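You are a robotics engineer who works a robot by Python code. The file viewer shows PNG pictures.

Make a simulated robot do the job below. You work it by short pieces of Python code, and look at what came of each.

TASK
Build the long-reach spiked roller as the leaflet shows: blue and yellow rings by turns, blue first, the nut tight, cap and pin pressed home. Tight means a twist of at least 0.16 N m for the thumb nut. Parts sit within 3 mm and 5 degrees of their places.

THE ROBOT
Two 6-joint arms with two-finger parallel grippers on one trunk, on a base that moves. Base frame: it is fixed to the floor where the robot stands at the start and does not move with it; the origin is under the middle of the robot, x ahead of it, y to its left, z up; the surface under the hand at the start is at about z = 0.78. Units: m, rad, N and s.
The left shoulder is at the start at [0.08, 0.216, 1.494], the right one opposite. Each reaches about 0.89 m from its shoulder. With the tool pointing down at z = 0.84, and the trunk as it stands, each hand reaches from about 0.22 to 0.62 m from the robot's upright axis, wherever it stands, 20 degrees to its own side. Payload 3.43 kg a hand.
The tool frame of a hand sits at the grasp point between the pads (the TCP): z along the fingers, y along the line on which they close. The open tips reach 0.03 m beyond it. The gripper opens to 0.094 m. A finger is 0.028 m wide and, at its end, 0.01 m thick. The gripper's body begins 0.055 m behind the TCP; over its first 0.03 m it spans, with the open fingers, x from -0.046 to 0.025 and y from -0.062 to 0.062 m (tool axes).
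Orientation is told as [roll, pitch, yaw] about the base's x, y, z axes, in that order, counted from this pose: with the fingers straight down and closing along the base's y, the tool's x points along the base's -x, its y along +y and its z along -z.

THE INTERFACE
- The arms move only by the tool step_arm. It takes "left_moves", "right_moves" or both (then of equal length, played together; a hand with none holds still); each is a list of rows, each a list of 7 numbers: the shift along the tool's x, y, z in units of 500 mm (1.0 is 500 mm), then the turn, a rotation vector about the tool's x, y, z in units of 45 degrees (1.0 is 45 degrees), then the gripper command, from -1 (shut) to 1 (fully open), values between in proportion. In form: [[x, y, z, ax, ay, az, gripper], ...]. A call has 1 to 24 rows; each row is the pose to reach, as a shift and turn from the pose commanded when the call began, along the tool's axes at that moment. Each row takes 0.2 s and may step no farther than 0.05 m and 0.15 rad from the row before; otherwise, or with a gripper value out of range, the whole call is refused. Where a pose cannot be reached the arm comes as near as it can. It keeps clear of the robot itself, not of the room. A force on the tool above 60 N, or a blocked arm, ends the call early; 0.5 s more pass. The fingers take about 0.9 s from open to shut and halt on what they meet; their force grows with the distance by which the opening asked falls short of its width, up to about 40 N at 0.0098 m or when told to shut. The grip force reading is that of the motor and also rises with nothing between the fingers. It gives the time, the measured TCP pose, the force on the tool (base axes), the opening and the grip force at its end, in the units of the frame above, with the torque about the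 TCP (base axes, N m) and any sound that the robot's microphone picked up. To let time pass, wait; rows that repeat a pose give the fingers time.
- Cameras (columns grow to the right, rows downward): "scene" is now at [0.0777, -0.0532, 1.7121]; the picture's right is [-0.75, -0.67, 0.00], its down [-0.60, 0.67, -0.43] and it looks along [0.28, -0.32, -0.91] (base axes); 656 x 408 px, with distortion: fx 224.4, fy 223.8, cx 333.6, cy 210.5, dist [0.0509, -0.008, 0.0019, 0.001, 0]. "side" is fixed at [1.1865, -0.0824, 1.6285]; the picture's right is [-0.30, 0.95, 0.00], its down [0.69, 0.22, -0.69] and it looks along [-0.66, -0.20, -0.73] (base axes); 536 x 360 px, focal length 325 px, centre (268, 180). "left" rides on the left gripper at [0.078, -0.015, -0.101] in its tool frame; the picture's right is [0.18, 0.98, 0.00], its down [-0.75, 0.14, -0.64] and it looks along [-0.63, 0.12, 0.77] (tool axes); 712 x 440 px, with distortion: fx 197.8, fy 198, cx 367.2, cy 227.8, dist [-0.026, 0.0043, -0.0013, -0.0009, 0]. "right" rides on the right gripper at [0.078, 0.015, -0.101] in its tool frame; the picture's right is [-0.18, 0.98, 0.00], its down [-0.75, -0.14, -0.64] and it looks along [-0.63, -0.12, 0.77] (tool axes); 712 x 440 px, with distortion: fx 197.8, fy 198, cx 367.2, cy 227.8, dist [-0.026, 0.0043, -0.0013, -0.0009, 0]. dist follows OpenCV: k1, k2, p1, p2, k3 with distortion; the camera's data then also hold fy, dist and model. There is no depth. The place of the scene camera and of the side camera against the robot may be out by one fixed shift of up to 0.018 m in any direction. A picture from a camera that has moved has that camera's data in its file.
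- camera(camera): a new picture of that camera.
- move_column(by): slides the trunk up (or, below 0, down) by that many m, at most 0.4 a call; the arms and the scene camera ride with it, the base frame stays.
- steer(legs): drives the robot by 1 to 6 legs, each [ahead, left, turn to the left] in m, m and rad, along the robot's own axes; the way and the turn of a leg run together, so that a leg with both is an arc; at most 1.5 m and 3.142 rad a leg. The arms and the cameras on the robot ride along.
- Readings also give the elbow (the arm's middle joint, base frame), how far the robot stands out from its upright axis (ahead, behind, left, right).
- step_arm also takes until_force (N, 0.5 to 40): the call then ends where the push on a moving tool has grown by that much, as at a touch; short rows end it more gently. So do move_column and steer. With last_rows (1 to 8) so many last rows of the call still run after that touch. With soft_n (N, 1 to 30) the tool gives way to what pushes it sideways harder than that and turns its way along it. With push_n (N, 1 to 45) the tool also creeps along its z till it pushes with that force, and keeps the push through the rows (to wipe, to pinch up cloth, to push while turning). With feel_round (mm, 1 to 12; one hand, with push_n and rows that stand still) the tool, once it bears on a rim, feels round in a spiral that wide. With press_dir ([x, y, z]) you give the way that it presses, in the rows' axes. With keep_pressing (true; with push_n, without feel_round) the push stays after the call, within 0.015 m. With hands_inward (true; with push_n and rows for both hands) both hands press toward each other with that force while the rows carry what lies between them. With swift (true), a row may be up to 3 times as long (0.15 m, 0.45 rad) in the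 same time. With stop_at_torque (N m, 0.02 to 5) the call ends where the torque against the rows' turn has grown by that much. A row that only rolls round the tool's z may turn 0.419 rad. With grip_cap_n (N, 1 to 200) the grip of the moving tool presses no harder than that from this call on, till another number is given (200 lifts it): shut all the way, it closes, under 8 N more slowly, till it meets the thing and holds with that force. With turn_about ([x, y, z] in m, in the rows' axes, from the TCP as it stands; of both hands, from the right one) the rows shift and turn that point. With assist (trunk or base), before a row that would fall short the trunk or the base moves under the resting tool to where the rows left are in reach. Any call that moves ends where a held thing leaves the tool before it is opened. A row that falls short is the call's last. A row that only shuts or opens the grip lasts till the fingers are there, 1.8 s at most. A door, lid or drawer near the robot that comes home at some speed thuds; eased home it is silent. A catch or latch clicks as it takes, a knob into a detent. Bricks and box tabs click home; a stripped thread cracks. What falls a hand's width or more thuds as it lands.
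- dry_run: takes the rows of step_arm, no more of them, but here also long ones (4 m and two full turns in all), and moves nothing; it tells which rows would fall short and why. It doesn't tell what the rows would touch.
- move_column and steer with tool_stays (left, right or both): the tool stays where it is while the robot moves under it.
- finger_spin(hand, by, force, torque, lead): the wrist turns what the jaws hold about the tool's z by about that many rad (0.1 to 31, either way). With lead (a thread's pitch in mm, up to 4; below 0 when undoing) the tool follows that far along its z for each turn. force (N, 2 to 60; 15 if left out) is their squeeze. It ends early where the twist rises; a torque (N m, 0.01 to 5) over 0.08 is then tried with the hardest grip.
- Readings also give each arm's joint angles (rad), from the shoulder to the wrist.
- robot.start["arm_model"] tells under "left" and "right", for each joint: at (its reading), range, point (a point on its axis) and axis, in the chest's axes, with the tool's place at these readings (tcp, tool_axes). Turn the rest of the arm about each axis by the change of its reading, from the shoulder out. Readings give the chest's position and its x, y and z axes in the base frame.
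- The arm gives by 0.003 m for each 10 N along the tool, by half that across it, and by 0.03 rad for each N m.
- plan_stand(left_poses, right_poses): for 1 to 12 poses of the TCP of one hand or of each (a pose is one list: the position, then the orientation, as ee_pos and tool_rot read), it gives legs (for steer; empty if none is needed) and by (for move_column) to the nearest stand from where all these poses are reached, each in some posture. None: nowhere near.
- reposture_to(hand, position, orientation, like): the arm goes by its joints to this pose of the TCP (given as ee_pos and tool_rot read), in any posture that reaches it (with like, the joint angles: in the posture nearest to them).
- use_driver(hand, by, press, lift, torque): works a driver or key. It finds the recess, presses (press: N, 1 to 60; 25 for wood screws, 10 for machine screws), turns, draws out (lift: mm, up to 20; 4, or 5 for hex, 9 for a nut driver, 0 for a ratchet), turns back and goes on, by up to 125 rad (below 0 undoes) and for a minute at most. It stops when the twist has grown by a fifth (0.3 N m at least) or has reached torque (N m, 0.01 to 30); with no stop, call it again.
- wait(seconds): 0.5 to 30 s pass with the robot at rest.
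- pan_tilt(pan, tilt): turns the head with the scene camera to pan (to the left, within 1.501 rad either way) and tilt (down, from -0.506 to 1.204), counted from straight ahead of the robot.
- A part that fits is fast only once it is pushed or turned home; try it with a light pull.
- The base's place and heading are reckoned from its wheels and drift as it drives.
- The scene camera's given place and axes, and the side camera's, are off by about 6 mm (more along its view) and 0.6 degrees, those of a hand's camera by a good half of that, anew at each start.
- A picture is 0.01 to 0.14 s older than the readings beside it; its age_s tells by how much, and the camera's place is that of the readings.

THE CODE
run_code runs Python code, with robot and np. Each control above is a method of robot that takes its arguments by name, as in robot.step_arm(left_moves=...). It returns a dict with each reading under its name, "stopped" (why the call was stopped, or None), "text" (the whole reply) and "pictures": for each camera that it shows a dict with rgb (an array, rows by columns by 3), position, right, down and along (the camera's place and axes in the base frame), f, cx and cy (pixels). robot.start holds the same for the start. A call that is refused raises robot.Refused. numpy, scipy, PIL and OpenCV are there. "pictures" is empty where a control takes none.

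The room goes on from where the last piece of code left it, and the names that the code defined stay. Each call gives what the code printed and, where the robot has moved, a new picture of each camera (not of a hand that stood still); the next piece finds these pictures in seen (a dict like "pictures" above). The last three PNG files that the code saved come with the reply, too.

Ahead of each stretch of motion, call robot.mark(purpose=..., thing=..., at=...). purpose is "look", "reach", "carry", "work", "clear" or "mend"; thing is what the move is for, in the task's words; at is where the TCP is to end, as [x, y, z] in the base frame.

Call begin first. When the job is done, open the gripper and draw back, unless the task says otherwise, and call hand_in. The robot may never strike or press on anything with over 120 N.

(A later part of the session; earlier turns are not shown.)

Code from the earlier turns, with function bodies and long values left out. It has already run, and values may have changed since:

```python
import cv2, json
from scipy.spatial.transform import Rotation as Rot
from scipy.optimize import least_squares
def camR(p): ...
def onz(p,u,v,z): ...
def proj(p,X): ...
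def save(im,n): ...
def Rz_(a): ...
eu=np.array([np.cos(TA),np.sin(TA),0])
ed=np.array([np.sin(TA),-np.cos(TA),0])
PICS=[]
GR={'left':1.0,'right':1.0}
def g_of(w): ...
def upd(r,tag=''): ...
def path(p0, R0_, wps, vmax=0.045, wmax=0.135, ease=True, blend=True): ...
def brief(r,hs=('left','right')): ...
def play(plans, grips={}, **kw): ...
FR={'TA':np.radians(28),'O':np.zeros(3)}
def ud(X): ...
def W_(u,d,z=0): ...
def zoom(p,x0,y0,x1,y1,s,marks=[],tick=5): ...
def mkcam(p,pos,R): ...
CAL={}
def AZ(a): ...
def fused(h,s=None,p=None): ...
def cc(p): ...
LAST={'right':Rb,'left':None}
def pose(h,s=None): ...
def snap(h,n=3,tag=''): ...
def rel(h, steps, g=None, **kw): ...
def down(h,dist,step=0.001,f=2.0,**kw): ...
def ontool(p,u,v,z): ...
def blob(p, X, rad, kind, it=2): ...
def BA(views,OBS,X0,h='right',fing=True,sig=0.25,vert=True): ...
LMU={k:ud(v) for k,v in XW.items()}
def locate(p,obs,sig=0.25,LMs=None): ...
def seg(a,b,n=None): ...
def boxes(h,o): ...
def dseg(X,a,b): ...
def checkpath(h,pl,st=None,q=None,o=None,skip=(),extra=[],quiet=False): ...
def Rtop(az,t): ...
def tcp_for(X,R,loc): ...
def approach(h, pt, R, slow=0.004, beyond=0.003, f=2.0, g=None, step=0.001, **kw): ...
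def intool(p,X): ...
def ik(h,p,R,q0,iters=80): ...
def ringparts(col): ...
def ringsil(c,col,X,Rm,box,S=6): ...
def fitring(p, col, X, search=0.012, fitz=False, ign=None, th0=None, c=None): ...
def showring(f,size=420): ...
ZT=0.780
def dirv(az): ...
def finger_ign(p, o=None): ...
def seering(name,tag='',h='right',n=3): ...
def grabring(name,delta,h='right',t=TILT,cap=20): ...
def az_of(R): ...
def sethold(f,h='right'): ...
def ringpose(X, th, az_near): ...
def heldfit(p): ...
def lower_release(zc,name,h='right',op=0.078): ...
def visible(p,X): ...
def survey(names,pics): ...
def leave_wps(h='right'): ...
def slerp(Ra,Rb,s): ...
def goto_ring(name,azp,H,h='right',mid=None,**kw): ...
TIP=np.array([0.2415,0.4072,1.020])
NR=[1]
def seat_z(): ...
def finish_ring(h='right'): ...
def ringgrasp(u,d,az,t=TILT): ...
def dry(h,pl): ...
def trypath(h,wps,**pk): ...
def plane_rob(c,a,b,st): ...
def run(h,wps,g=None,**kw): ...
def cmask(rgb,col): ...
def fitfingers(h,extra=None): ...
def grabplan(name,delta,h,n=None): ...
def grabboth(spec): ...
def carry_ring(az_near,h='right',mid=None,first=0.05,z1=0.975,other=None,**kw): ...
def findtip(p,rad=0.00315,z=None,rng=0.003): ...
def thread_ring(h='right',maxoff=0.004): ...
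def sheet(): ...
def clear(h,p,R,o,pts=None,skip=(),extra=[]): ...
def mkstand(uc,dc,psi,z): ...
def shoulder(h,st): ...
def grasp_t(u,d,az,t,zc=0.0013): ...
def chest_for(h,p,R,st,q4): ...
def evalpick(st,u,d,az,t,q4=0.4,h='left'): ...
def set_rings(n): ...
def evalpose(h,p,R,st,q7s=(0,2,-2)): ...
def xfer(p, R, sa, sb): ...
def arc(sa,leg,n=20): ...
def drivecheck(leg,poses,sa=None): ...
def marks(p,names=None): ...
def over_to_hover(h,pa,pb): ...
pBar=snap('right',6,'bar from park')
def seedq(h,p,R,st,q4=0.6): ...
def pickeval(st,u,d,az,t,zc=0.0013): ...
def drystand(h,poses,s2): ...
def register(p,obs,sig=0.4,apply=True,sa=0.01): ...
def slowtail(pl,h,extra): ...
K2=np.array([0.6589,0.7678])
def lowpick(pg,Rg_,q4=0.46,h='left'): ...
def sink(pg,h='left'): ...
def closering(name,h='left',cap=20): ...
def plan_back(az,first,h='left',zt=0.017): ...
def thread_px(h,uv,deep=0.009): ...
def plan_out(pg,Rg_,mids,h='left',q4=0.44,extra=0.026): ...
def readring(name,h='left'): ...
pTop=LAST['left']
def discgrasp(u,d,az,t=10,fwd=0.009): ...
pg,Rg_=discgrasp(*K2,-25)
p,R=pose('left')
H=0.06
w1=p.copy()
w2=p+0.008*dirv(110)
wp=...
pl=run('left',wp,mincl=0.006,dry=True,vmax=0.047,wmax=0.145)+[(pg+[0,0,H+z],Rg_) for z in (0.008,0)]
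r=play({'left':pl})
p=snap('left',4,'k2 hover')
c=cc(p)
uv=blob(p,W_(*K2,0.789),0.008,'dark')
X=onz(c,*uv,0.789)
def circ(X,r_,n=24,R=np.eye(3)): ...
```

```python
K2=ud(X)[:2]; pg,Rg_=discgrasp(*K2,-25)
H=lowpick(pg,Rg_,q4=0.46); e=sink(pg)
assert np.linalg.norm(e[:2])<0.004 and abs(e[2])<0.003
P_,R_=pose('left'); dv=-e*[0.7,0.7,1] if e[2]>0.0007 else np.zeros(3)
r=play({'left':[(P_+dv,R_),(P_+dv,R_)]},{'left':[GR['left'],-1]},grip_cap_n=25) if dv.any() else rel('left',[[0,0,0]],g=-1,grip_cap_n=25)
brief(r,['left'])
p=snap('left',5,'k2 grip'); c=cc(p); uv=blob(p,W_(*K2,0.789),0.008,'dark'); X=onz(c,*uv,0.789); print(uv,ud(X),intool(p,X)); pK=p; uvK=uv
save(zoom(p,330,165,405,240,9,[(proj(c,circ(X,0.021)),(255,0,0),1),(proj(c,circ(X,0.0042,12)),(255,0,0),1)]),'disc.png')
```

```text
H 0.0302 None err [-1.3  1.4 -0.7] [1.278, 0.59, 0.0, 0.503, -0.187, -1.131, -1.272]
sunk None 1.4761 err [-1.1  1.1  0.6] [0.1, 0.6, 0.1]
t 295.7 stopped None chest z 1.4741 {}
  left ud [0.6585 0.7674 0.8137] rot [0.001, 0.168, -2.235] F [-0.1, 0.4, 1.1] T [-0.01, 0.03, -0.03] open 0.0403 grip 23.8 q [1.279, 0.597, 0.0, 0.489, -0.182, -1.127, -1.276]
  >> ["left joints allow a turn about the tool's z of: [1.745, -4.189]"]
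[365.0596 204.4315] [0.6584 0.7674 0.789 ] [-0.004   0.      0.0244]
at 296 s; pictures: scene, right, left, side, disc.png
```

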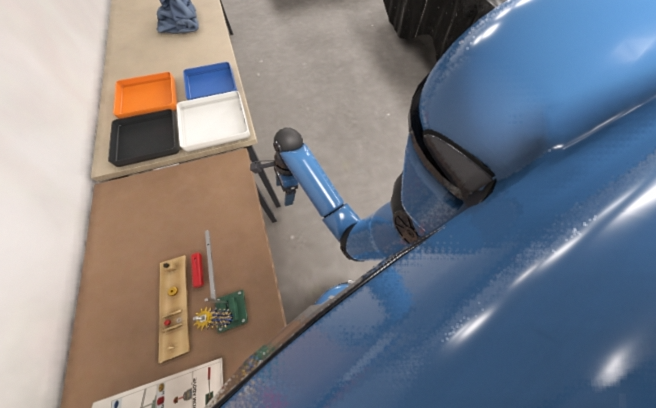

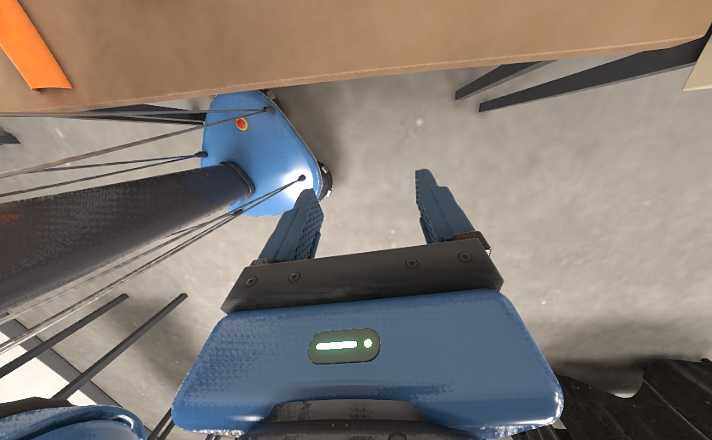

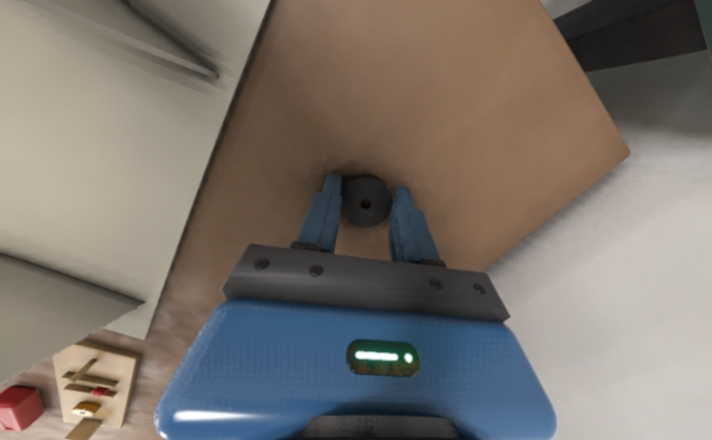

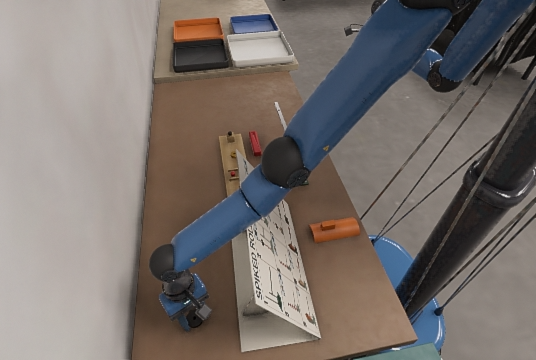

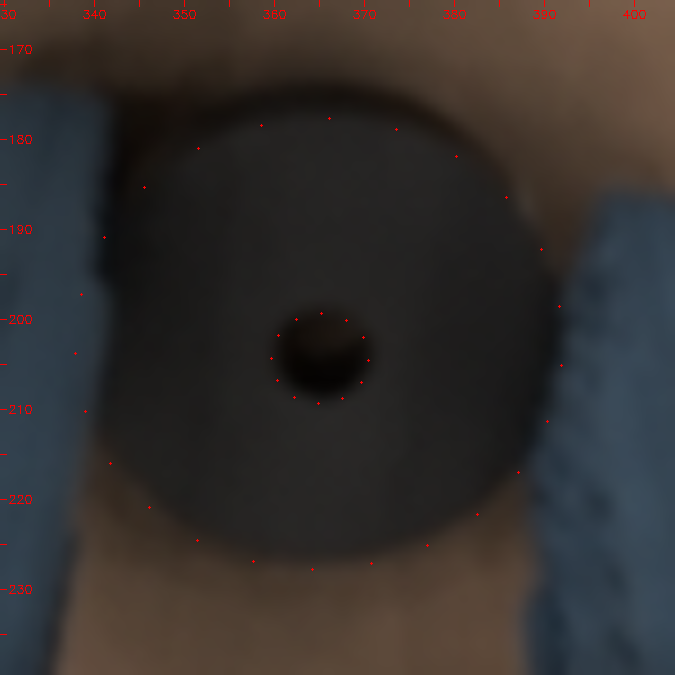

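```python
P_,R_=fused('left',pK['st'],pK); Xk=onz(cc(pK),365.25,204.05,0.789); cK=R_.T@(Xk-P_); RK=R_.T@Rz_(AZ(az_of(R_))); print(cK)
def discpose(X,az): R=Rz_(AZ(az))@RK.T; return np.array(X)-R@cK,R
robot.mark(purpose='carry',thing='black disc',at=list(W_(TIP[0],TIP[1],1.014)))
r=upd(robot.move_column(by=0.031),'col'); print(r['chest position'],r['trunk travel left (down, up)'],r['left_opening']); assert 0.038<r['left_opening']<0.042
pa,Ra_=discpose(W_(TIP[0],TIP[1]-0.0005,TIP[2]+0.009+0.006),120)
p,R=pose('left'); pre=[(p+[0,0,z],R) for z in (0.007,)]
wp=[(p+[0,0,0.045],R)]+[(W_(*x),slerp(R,Ra_,s)) for x,s in [((0.55,0.785,0.96),0.17),((0.33,0.742,1.02),0.46),((0.225,0.595,1.055),0.72),((0.238,0.455,1.066),0.94)]]+[(pa+[0,0,0.004],Ra_),(pa,Ra_)]
run('left',wp,mincl=0.006,dry=True,o=0.042)
pl=pre+path(*pre[-1],wp,vmax=0.046,wmax=0.142); checkpath('left',pl); t=dry('left',pl); print(t,len(pl)); assert 'every row' in t and len(pl)<=24
r=play({'left':pl}); brief(r,['left'])
p=snap('left',6,'k2 over'); save(zoom(p,290,90,450,240,7,marks(p)),'over.png')
```

```text
[-0.0037  0.0001  0.0244]
[0.4592, 0.1621, 1.5048] [-0.837, 0.003] 0.0403
left rows 22 err 0.0000 margin [0.59 0.98 0.32 2.69 0.04 0.55] end q [-0.21 -0.17  0.    2.24 -0.12 -1.95 -2.45] {'leaflet': (0.038, 'forearm'), 'axle': (0.017, 'tip'), 'rings': (0.033, 'tip')}
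left rows 22 err 0.0000 dq 0.21 margin [0.59 0.98 0.32 2.68 0.04 0.55] end q [-0.21 -0.17  0.    2.24 -0.12 -1.95 -2.45] 
   near: {'leaflet': (0.038, 'forearm'), 'axle': (0.018, 'tip'), 'tube': (0.049, 'tip'), 'rings': (0.033, 'tip')}
every row is in reach 22
t 301.6 stopped None chest z 1.5049 {}
  left ud [0.2403 0.4056 1.0591] rot [-0.006, 0.163, 1.515] F [-0.5, -0.7, 0.3] T [0.0, 0.0, 0.01] open 0.0403 grip 23.4 q [-0.213, -0.164, 0.0, 2.243, -0.124, -1.957, -2.45]
  >> ["left joints allow a turn about the tool's z of: [0.524, -5.411]"]
at 302 s; pictures: scene, right, left, side, over.png
```

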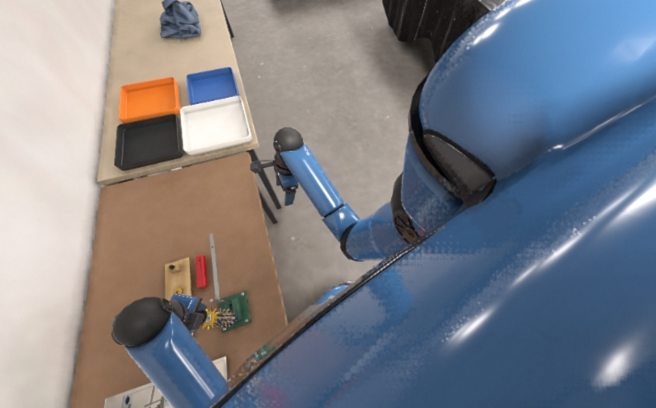

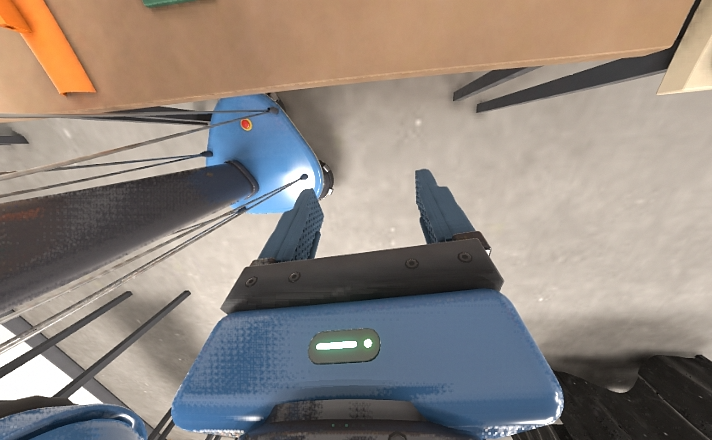

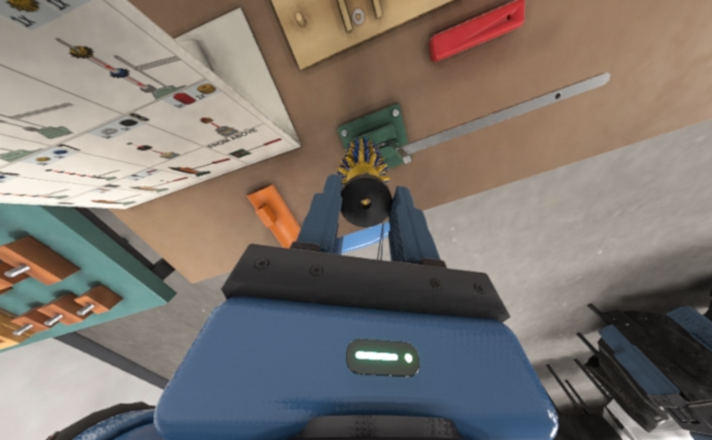

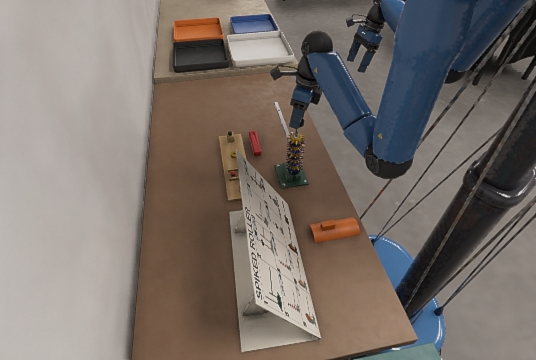

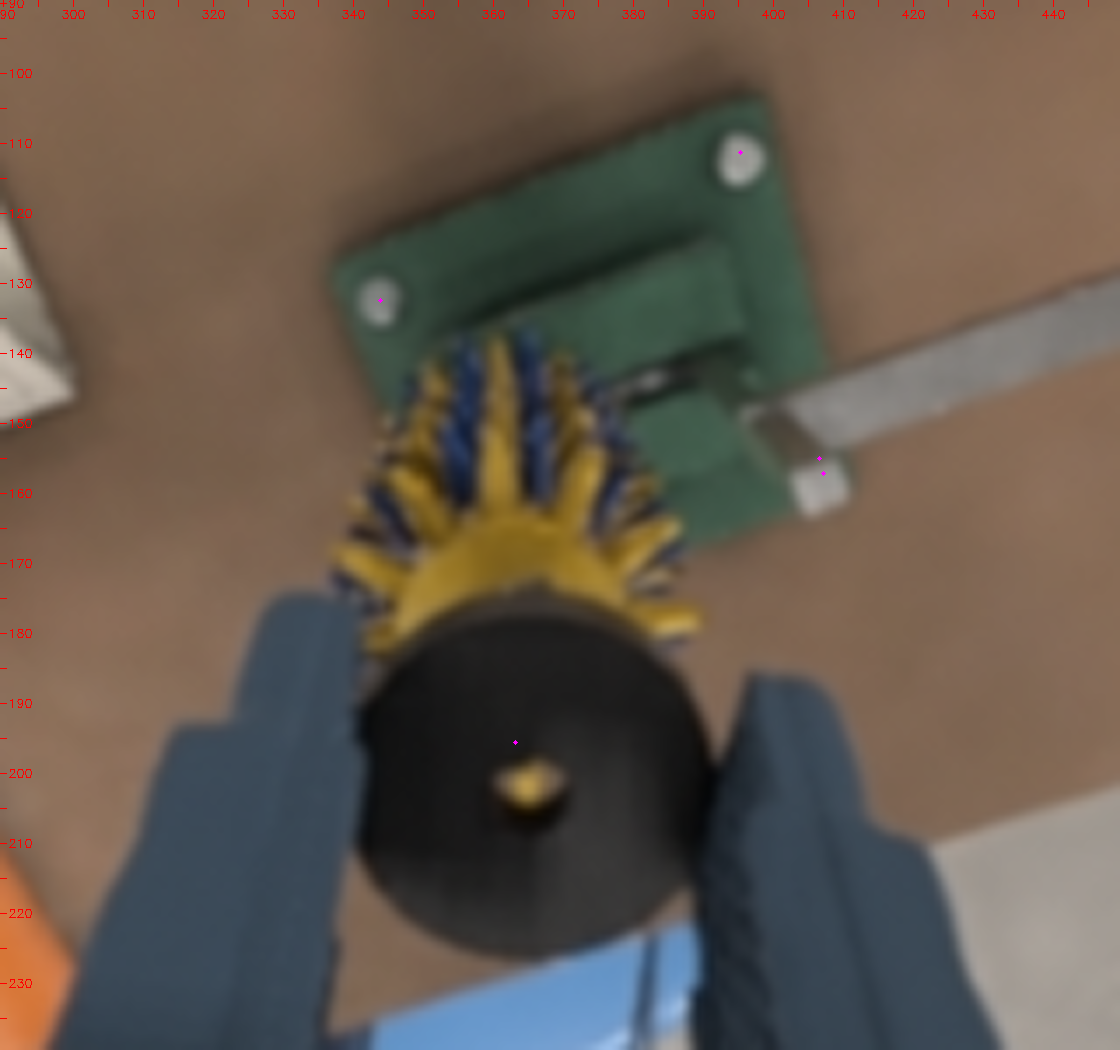

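```python
pc=LAST['left']; pH=[q for q in PICS if q['tag']=='hover'][-1]; pO=[q for q in PICS if q['tag']=='over'][-1]
KIND={'s1':(0.007,'white'),'s2':(0.007,'white'),'s3':(0.007,'white'),'s4':(0.007,'white'),'post':(0.0065,'white'),'hole':(0.004,'dark')}
def autoobs(p,names): return [(n,blob(p,W_(*LMU[n]),*KIND[n],it=3)) for n in names]
def bundle(items,sigL=0.001):
    names=sorted({n for p,ob in items for n,uv in ob}); base=[fused(p['hand'],p['st'],p) for p,ob in items]
    def unpack(x):
        L={n:W_(*LMU[n])+x[3*i:3*i+3] for i,n in enumerate(names)}; o=3*len(names)
        return L,[(base[k][0]+x[o+6*k:o+6*k+3],Rot.from_rotvec(x[o+6*k+3:o+6*k+6]).as_matrix()@base[k][1]) for k in range(len(items))]
    def f(x):
        L,Ps=unpack(x); res=[]
        for (p,ob),(P_,R_) in zip(items,Ps):
            h=p['hand']; c=mkcam(p,P_+R_@CAL[h][0],R_@CAL[h][1]); res+=[(proj(c,L[n])[0]-np.array(uv))/0.2 for n,uv in ob]
        o=3*len(names); return np.r_[np.concatenate(res),x[:o]/sigL,x[o:]/np.tile([0.0007]*3+[0.0015]*3,len(items))]
    s=least_squares(f,np.zeros(3*len(names)+6*len(items)),x_scale=1e-3); L,Ps=unpack(s.x)
    nob=2*sum(len(ob) for p,ob in items); print('px rms %.2f max %.2f'%(0.2*np.sqrt((s.fun[:nob]**2).mean()),0.2*np.abs(s.fun[:nob]).max()))
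    return L,Ps
nm=['s1','s3','post','hole']
save(np.hstack([zoom(pTop,350,205,385,240,12),zoom(pH,350,190,385,225,12),zoom(pO,350,175,385,210,12)]),'tips.png')
print(proj(cc(pTop),W_(*TIP)))
items=[(pO,autoobs(pO,nm)),(pH,autoobs(pH,nm)+[('tip',(365.9,209.8))]),(pc,autoobs(pc,nm))]
L,Ps=bundle(items); print({k:ud(v) for k,v in L.items()})
D=Ps[-1][0]+Ps[-1][1]@cK; print('disc top',ud(D),'offset',(ud(FR['O']+L['tip']-D)*1000).round(2))
```

```text
[[368.1729 227.6063]]
px rms 0.05 max 0.16
{'hole': array([-0.0026,  0.4056,  0.9094]), 'post': array([0.1902, 0.4066, 0.9537]), 's1': array([0.1668, 0.4445, 0.79  ]), 's3': array([0.2622, 0.4452, 0.7902]), 'tip': array([0.2421, 0.4071, 1.0202])}
disc top [0.2401 0.4067 1.0357] offset [  2.07   0.39 -15.59]
at 302 s; pictures: tips.png
```

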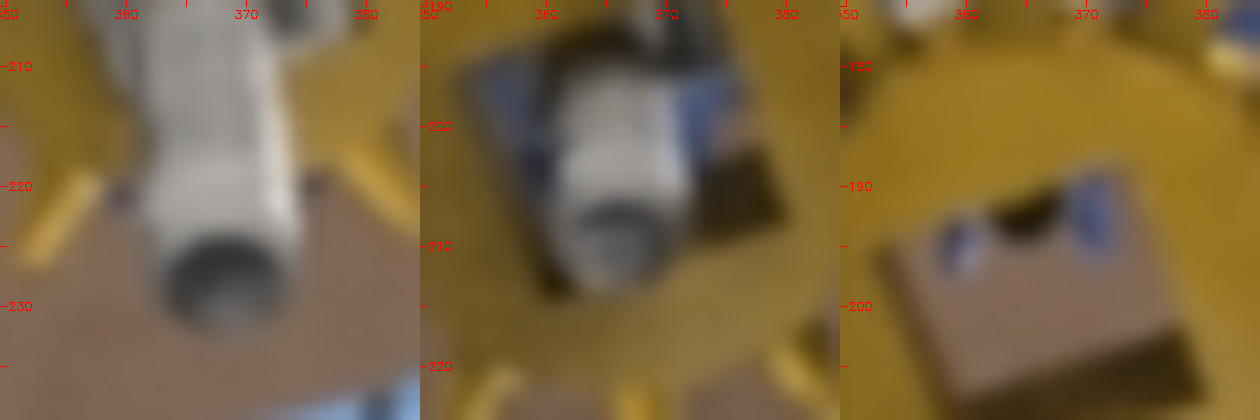

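```python
items=[(pO,autoobs(pO,nm)+[('tip',(364.9,191.3))]),(pH,autoobs(pH,nm)+[('tip',(366.1,209.9))]),(pTop,autoobs(pTop,nm)+[('tip',(368.2,228.2))]),(pc,autoobs(pc,nm))]
L,Ps=bundle(items); D=Ps[-1][0]+Ps[-1][1]@cK; off=L['tip']-D; print('tip',ud(L['tip']),'disc top',ud(D),'offset',(ud(FR['O']+off)*1000).round(2))
P_,R_=pose('left'); nrm=R_@RK[:,2]; print('disc normal',ud(FR['O']+nrm))
lev=np.cross(nrm,[0,0,1]); gap=-off[2]-0.009; o2=off*[1,1,0]
arm=P_-(P_+R_@cK); o2=o2+np.cross(lev,arm)
zs=[gap*0.4,gap-0.002]+[gap-0.002+0.001*(i+1) for i in range(6)]+[gap+0.006,gap+0.009]
r=rel('left',[list(o2+[0,0,-z])+list(lev) for z in zs],until_force=3,soft_n=1.5)
P_,R_=pose('left'); print(r['stopped'],ud(P_+R_@cK),r['left_wrist_force'],r['left_torque'])
p=snap('left',4,'k2 in'); save(zoom(p,330,165,405,240,9,marks(p)),'disc.png')
```

```text
px rms 0.13 max 0.46
tip [0.242  0.4073 1.0204] disc top [0.2398 0.4067 1.0357] offset [  2.21   0.58 -15.25]
disc normal [-0.0076  0.0004  1.    ]
None [0.2421 0.4066 1.021 ] [1.3, 0.4, 0.6] [0.0, -0.01, -0.01]
at 304 s; pictures: scene, left, side, disc.png
```

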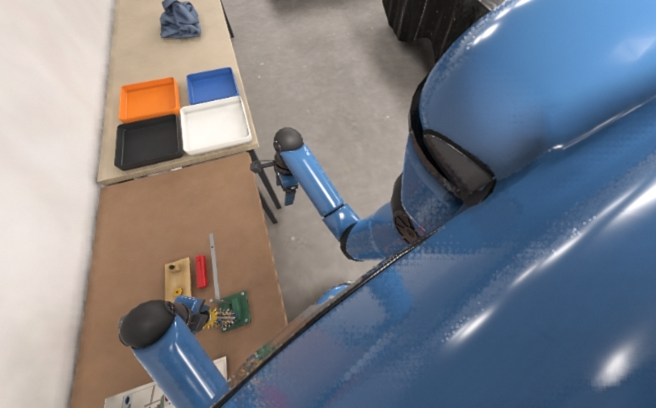

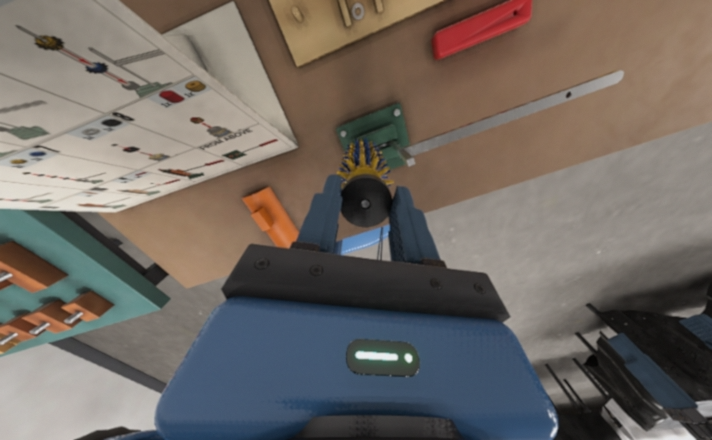

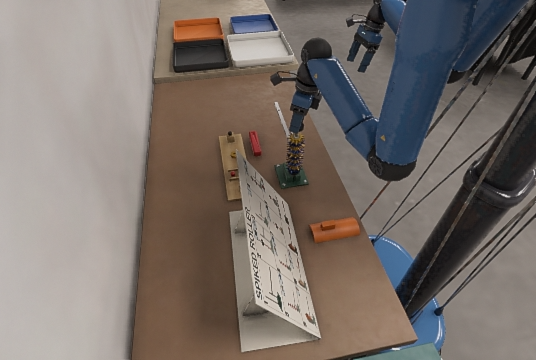

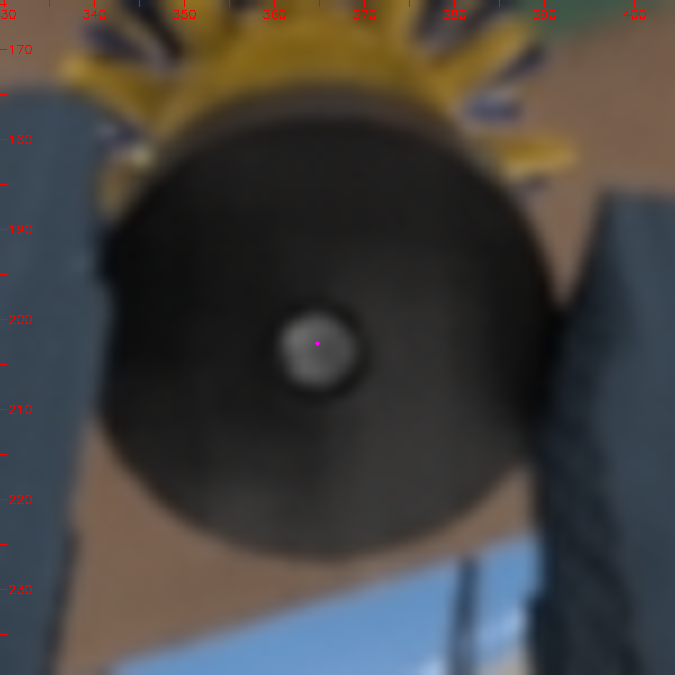

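```python
P_,R_=pose('left'); z0=(P_+R_@cK)[2]; zs=[1.016,1.011,1.007,1.0045,1.003,1.0015,1.0,0.997,0.994,0.992,0.9905,0.9895,0.9885]
r=rel('left',[[0,0,z-z0] for z in zs],until_force=4,soft_n=1.5)
P_,R_=pose('left'); zt=(P_+R_@cK)[2]; print(r['stopped'],ud(P_+R_@cK),r['left_wrist_force'],r['left_torque'])
if zt<0.9915:
    robot.mark(purpose='clear',thing='black disc',at=list(P_+[0,0,0.05]))
    r=rel('left',[[0,0,0]],g=g_of(0.06)); print(r['left_opening'],r.get('heard'))
p=snap('left',4,'k2 down'); c=cc(p); Xs=W_(TIP[0],TIP[1],0.9895)
save(zoom(p,330,165,405,240,9,marks(p)+[(proj(c,circ(Xs,0.021)),(255,0,0),1)]),'disc.png')
```

```text
stopped in row 8 (left hand): the force on the tool changed by as much as was asked; the commanded pose now lies on the row's line, as far along as the tool got [0.243  0.4065 1.003 ] [0.3, 0.8, 1.5] [0.05, -0.04, -0.01]
at 306 s; pictures: scene, left, side, disc.png
```

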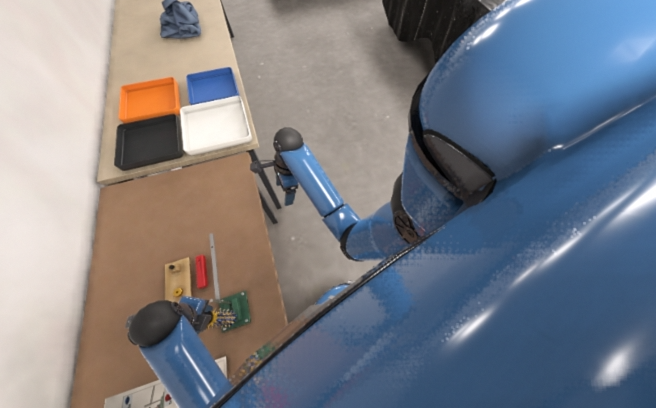

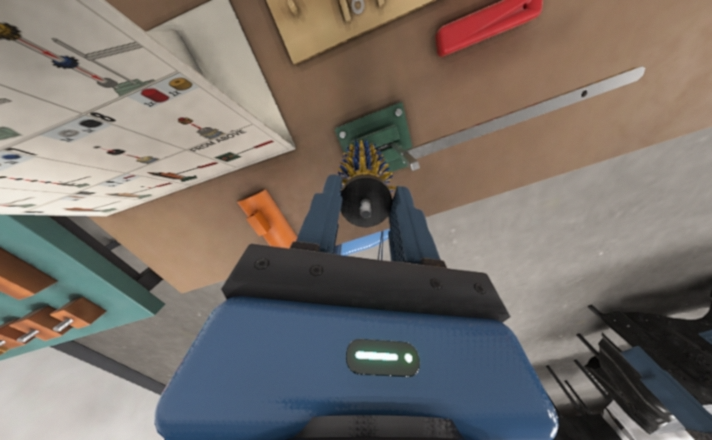

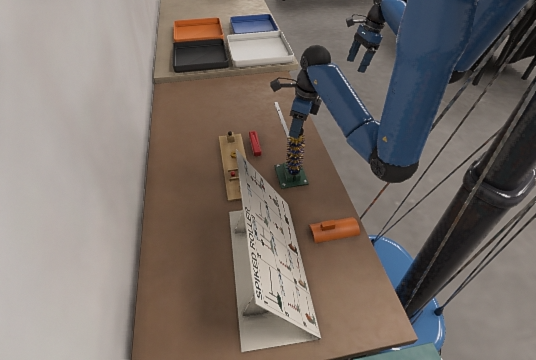

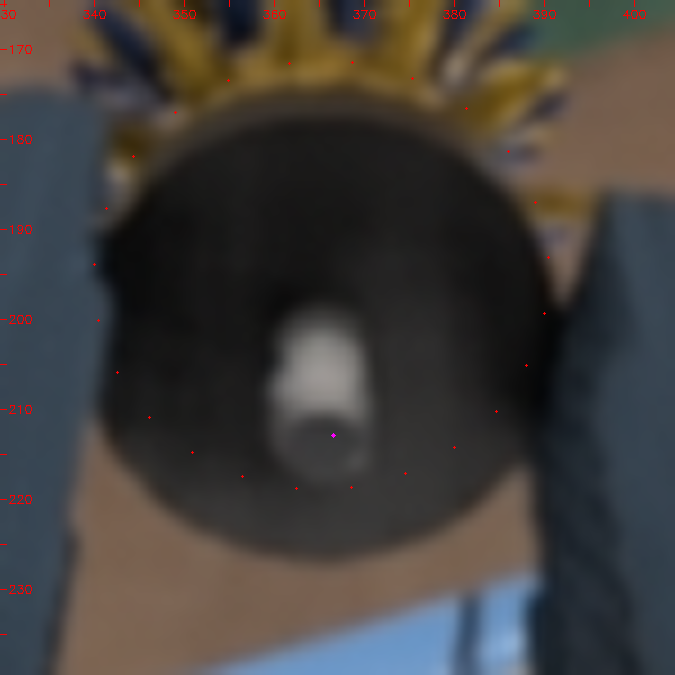

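```python
p=LAST['left']; c=cc(p); P_,R_=pose('left'); D=P_+R_@cK
for zt in (1.0195,1.0204): X=onz(c,365.4,214.2,zt); print(zt,(ud(FR['O']+X-D)*1000).round(2))
print('normal',ud(FR['O']+R_@RK[:,2]))
im=zoom(p,352,190,380,224,24,[(proj(c,circ(D,0.0042,16)),(255,0,0),2),(proj(c,circ(D*[1,1,0]+[0,0,1.0204],0.00315,16)),(0,255,0),2)])
save(np.clip(im.astype(float)*1.6,0,255).astype(np.uint8),'disc.png')
```

```text
1.0195 [ 0.49 -0.34 16.39]
1.0204 [ 0.36  0.09 17.29]
normal [0.0013 0.0045 1.    ]
at 306 s; pictures: disc.png
```

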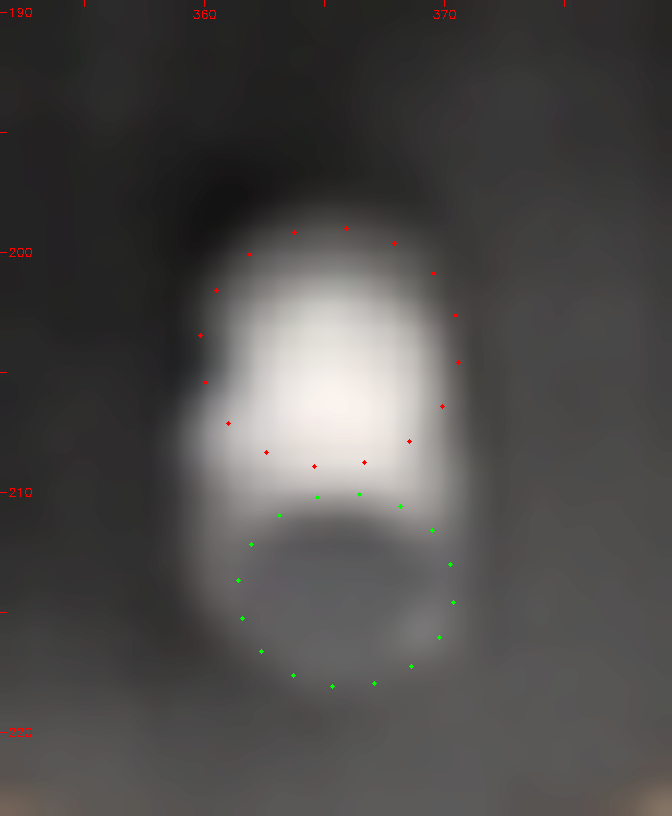

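```python
robot.mark(purpose='carry',thing='black disc',at=list(P_+[0,0,-0.0135]))
z0=D[2]; sh=0.0007*eu-0.0003*ed; zs=[1.0032,1.0022,1.001,0.9995,0.997,0.994,0.992,0.9905,0.9895,0.9885]
r=rel('left',[sh+[0,0,z-z0] for z in zs],until_force=5,soft_n=1.2)
P_,R_=pose('left'); zt=(P_+R_@cK)[2]; print(r['stopped'],ud(P_+R_@cK),r['left_wrist_force'],r['left_torque'])
if zt<0.9915:
    robot.mark(purpose='clear',thing='black disc',at=list(P_+[0,0,0.05]))
    r=rel('left',[[0,0,0]],g=g_of(0.06)); print(r['left_opening'],r.get('heard'))
p=snap('left',4,'k2 down'); c=cc(p); Xs=W_(TIP[0],TIP[1],0.9895)
save(zoom(p,330,165,405,240,9,marks(p)+[(proj(c,circ(Xs,0.021)),(255,0,0),1)]),'disc.png')
```

```text
None [0.2418 0.4071 0.9897] [0.4, 0.7, 2.3] [0.02, -0.03, -0.02]
0.0602 None
at 309 s; pictures: scene, left, side, disc.png
```

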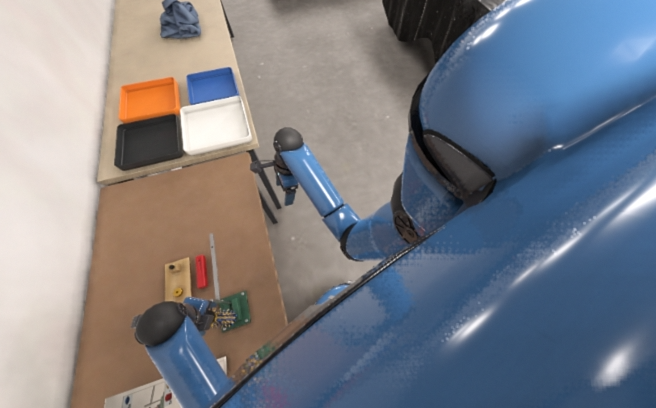

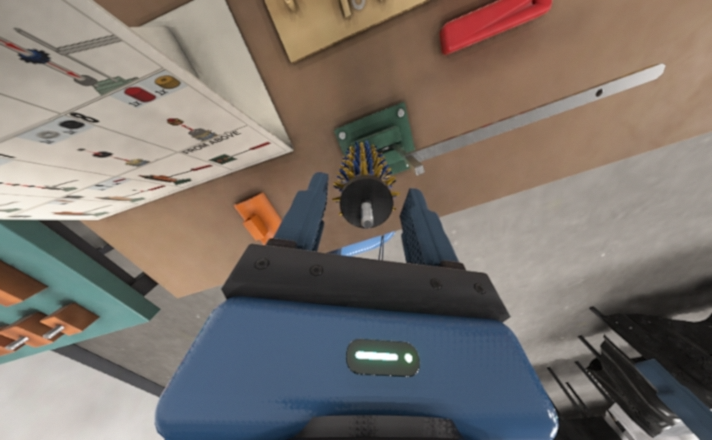

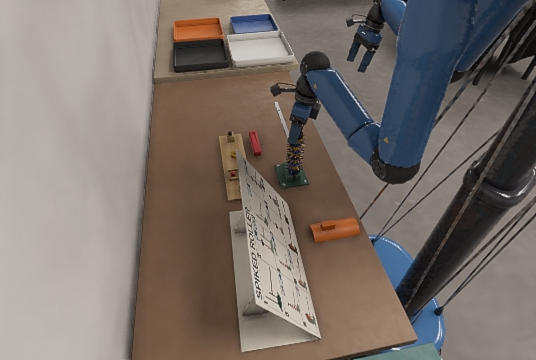

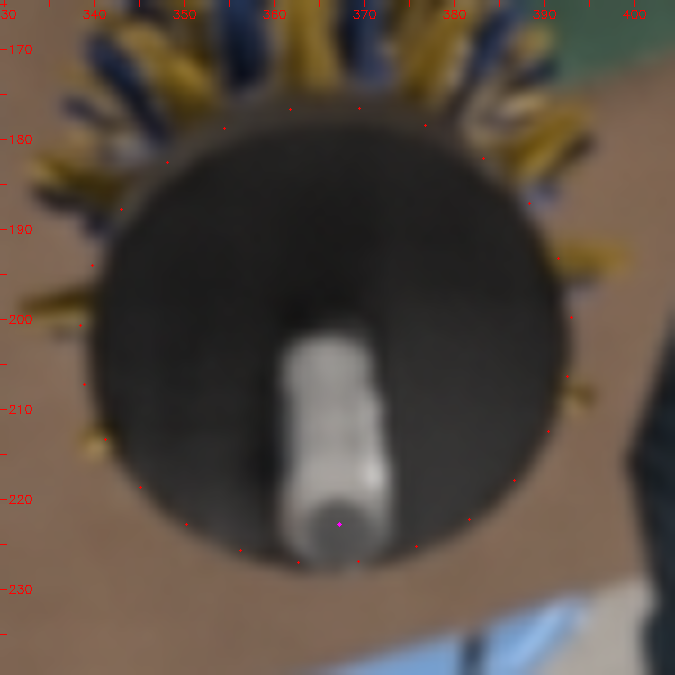

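```python
FRM={}
FRM['I']=pBar['frame']; FRM['2']=(FR['TA'],FR['O'].copy())
for q in PICS:
    t=q['st']['time']
    if 206<t<233: q['frame']=FRM['I']
    elif t>235: q['frame']=FRM['2']
for i,q in enumerate(PICS):
    print(i,q['hand'],q['tag'],q['st']['time'],'frame' in q,end=' | ')
```

```text
0 right start 0.0 False | 1 left start 0.0 False | 2 left park 2.4 False | 3 left leaf 6.3 False | 4 right stand1 6.3 False | 5 right wA hi 7.8 False | 6 right wA lo 9.6 False | 7 right wA near 10.6 True | 8 right wA touch 13.8 True | 9 right wA grip 14.7 True | 10 right wA lifted 16.7 True | 11 right wA hover 18.7 True | 12 right wA near tip 19.7 True | 13 right wA probe 21.3 True | 14 right wA probe2 23.7 True | 15 right wA low 25.3 True | 16 right wA low 28.4 True | 17 right wA released 29.4 True | 18 right k1 high 35.9 True | 19 right k1 low 39.0 True | 20 right k1 grip 42.1 True | 21 left leaf low 42.1 True | 22 right k1 again 43.7 True | 23 right k1 grip 47.5 True | 24 right k1 lifted 50.0 True | 25 right k1 hover 52.7 True | 26 right k1 near 53.5 True | 27 right k1 in 56.6 True | 28 right k1 low 61.4 True | 29 right k1 released 62.2 True | 30 right tube hover 64.5 True | 31 right tube around 66.0 True | 32 right tube grip 66.9 True | 33 right tube lifted 70.0 True | 34 left tube lifted 70.0 True | 35 right tube hover 72.0 True | 36 right tube probe 75.9 True | 37 right tube down 77.2 True | 38 right tube down 87.2 True | 39 right tube released 88.3 True | 40 right b2 high 90.8 True | 41 right b2 low 94.2 True | 42 right b2 grip 96.9 True | 43 right ring1 over 102.3 True | 44 right ring1 hover 103.5 True | 45 right ring1 probe 106.3 True | 46 right blue ring released 108.9 True | 47 right y5 low 112.4 True | 48 right y5 grip 116.1 True | 49 right over 119.6 True | 50 right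 hover 121.0 True | 51 right yellow ring released 126.1 True | 52 right b5 high 130.1 True | 53 right b5 low 131.6 True | 54 right b5 grip 134.5 True | 55 right over 138.4 True | 56 right hover 139.6 True | 57 right blue ring released 145.0 True | 58 right y4 low 148.9 True | 59 right y4 grip 152.1 True | 60 right over 156.1 True | 61 right hover 157.4 True | 62 right yellow ring released 162.8 True | 63 left b1 high 166.7 True | 64 left b1 low 168.7 True | 65 right y3 low 168.7 True | 66 left b1 grip 172.3 True | 67 right y3 grip 172.3 True | 68 left over 177.1 True | 69 left hover 178.3 True | 70 left hover2 178.3 True | 71 left hover 178.3 True | 72 left blue ring released 183.6 True | 73 left y1hover 186.7 True | 74 left y1 grip 189.9 True | 75 right over 193.0 True | 76 right hover 194.3 True | 77 right yellow ring released 199.6 True | 78 right standI 206.5 True | 79 left standI 206.5 True | 80 right b4hover 207.9 True | 81 right b4 grip 211.6 True | 82 right over 215.3 True | 83 right hover 216.7 True | 84 right blue ring released 222.0 True | 85 left over 225.1 True | 86 right bar from park 226.6 True | 87 left hover 226.6 True | 88 left yellow ring released 231.6 True | 89 left stand2 236.3 True | 90 left b3 hover 241.3 True | 91 left b3low 242.9 True | 92 left b3 grip 246.4 True | 93 left over 252.7 True | 94 left hover 253.9 True | 95 left blue ring released 258.6 True | 96 left y2 hover 263.8 True | 97 left y2low 270.5 True | 98 left y2 grip 272.7 True | 99 left over 279.0 True | 100 left hover 280.4 True | 101 left yellow ring released 284.4 True | 102 left k2 hover 289.5 True | 103 left k2 grip 295.7 True | 104 left k2 over 301.6 True | 105 left k2 in 303.9 True | 106 left k2 down 305.8 True | 107 left k2 down 308.9 True |
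at 309 s; pictures: none, as the robot has not moved
```

```python
def wc(p):
    # camera of an old picture, carried into the present frame
    c=cc(p); TA0,O0=p.get('frame') or PICS[7]['frame']; Q=Rz_(FR['TA']-TA0)
    return mkcam(p,FR['O']+Q@(c['position']-O0),Q@camR(c))
def inview(p,X,m=15):
    c=wc(p); z=(X-c['position'])@camR(c)[:,2]; uv=proj(c,X)[0]
    return z>0.03 and m<uv[0]<712-m and m<uv[1]<440-m,uv,np.linalg.norm(X-c['position'])
def sheet(ids,X,half,size=400,over=None,cols=3,gain=1.0):
    T=[]
    for i in ids:
        p=PICS[i]; c=wc(p); uv=proj(c,X)[0]; z=(X-c['position'])@camR(c)[:,2]; w=max(8,int(half*198/z)); s=size/(2*w)
        x0,y0=int(uv[0])-w,int(uv[1])-w
        M=np.array([[s,0,-(x0-0.5)*s-0.5],[0,s,-(y0-0.5)*s-0.5]]); im=cv2.warpAffine(p['rgb'],M,(size,size),flags=cv2.INTER_CUBIC)
        im=np.clip(im*gain,0,255).astype(np.uint8); tk=5 if w<30 else 10
        for x in range(int(np.ceil(x0/tk))*tk,x0+2*w,tk):
            a=int((x-x0+.5)*s); cv2.line(im,(a,0),(a,6),(0,255,255),1)
            if x%(2*tk)==0: cv2.putText(im,str(x),(a-12,18),0,.4,(0,255,255),1)
        for y in range(int(np.ceil(y0/tk))*tk,y0+2*w,tk):
            a=int((y-y0+.5)*s); cv2.line(im,(0,a),(6,a),(0,255,255),1)
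            if y%(2*tk)==0: cv2.putText(im,str(y),(8,a+4),0,.4,(0,255,255),1)
        for seg,colr in (over or []):
            pts=proj(c,np.array(seg))@M[:,:2].T+M[:,2]; cv2.polylines(im,[np.round(pts*8).astype(np.int32)],False,colr,1,cv2.LINE_AA,3)
        cv2.putText(im,'#%d'%i,(size-60,size-8),0,.6,(255,255,255),2); T.append(im)
    while len(T)%cols: T.append(np.zeros_like(T[0]))
    return np.vstack([np.hstack(T[k:k+cols]) for k in range(0,len(T),cols)])
Xg=W_(0.47,0.345,0.81)
c_=[(round(inview(p,Xg)[2],3),i,p['hand'],inview(p,Xg)[1].round().tolist(),ud(wc(p)['position']).round(2).tolist()) for i,p in enumerate(PICS) if inview(p,Xg,5)[0]]
for x in sorted(c_)[:28]: print(x)
```

```text
(np.float64(0.189), 73, 'left', [230.0, 33.0], [0.37, 0.36, 0.97])
(np.float64(0.223), 66, 'left', [389.0, 360.0], [0.65, 0.32, 0.94])
(np.float64(0.241), 64, 'left', [381.0, 333.0], [0.65, 0.32, 0.97])
(np.float64(0.332), 63, 'left', [372.0, 272.0], [0.65, 0.32, 1.09])
(np.float64(0.347), 29, 'right', [264.0, 35.0], [0.25, 0.43, 1.06])
(np.float64(0.348), 28, 'right', [264.0, 35.0], [0.25, 0.43, 1.06])
(np.float64(0.355), 72, 'left', [197.0, 47.0], [0.27, 0.42, 1.1])
(np.float64(0.364), 84, 'right', [246.0, 26.0], [0.27, 0.43, 1.1])
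(np.float64(0.39), 38, 'right', [310.0, 51.0], [0.25, 0.42, 1.12])
(np.float64(0.39), 39, 'right', [310.0, 51.0], [0.25, 0.42, 1.12])
(np.float64(0.391), 79, 'left', [372.0, 221.0], [0.59, 0.38, 1.18])
(np.float64(0.398), 87, 'left', [253.0, 30.0], [0.28, 0.41, 1.15])
(np.float64(0.401), 69, 'left', [225.0, 66.0], [0.27, 0.42, 1.15])
(np.float64(0.401), 70, 'left', [225.0, 66.0], [0.27, 0.42, 1.15])
(np.float64(0.401), 71, 'left', [225.0, 66.0], [0.27, 0.42, 1.15])
(np.float64(0.402), 50, 'right', [303.0, 17.0], [0.27, 0.42, 1.15])
(np.float64(0.403), 76, 'right', [303.0, 15.0], [0.27, 0.42, 1.15])
(np.float64(0.405), 61, 'right', [306.0, 17.0], [0.27, 0.42, 1.16])
(np.float64(0.405), 95, 'left', [283.0, 259.0], [0.21, 0.45, 1.11])
(np.float64(0.409), 83, 'right', [270.0, 47.0], [0.27, 0.43, 1.16])
(np.float64(0.409), 101, 'left', [255.0, 236.0], [0.23, 0.46, 1.12])
(np.float64(0.417), 1, 'left', [331.0, 114.0], [0.42, 0.26, 1.22])
(np.float64(0.418), 16, 'right', [417.0, 253.0], [0.16, 0.39, 1.09])
(np.float64(0.418), 17, 'right', [417.0, 253.0], [0.16, 0.39, 1.09])
(np.float64(0.421), 107, 'left', [260.0, 233.0], [0.22, 0.47, 1.13])
(np.float64(0.423), 31, 'right', [163.0, 75.0], [0.27, 0.61, 1.07])
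(np.float64(0.423), 32, 'right', [163.0, 76.0], [0.27, 0.61, 1.07])
(np.float64(0.427), 100, 'left', [260.0, 228.0], [0.23, 0.46, 1.14])
at 309 s; pictures: none, as the robot has not moved
```

```python
save(sheet([73,64,29,84,107,89],W_(0.47,0.325,0.80),0.085,size=500),'guard.png')
save(sheet([73,66,64,29,32,107],W_(0.47,0.345,0.812),0.035,size=500),'socket.png')
```

```text
at 309 s; pictures: guard.png, socket.png
```

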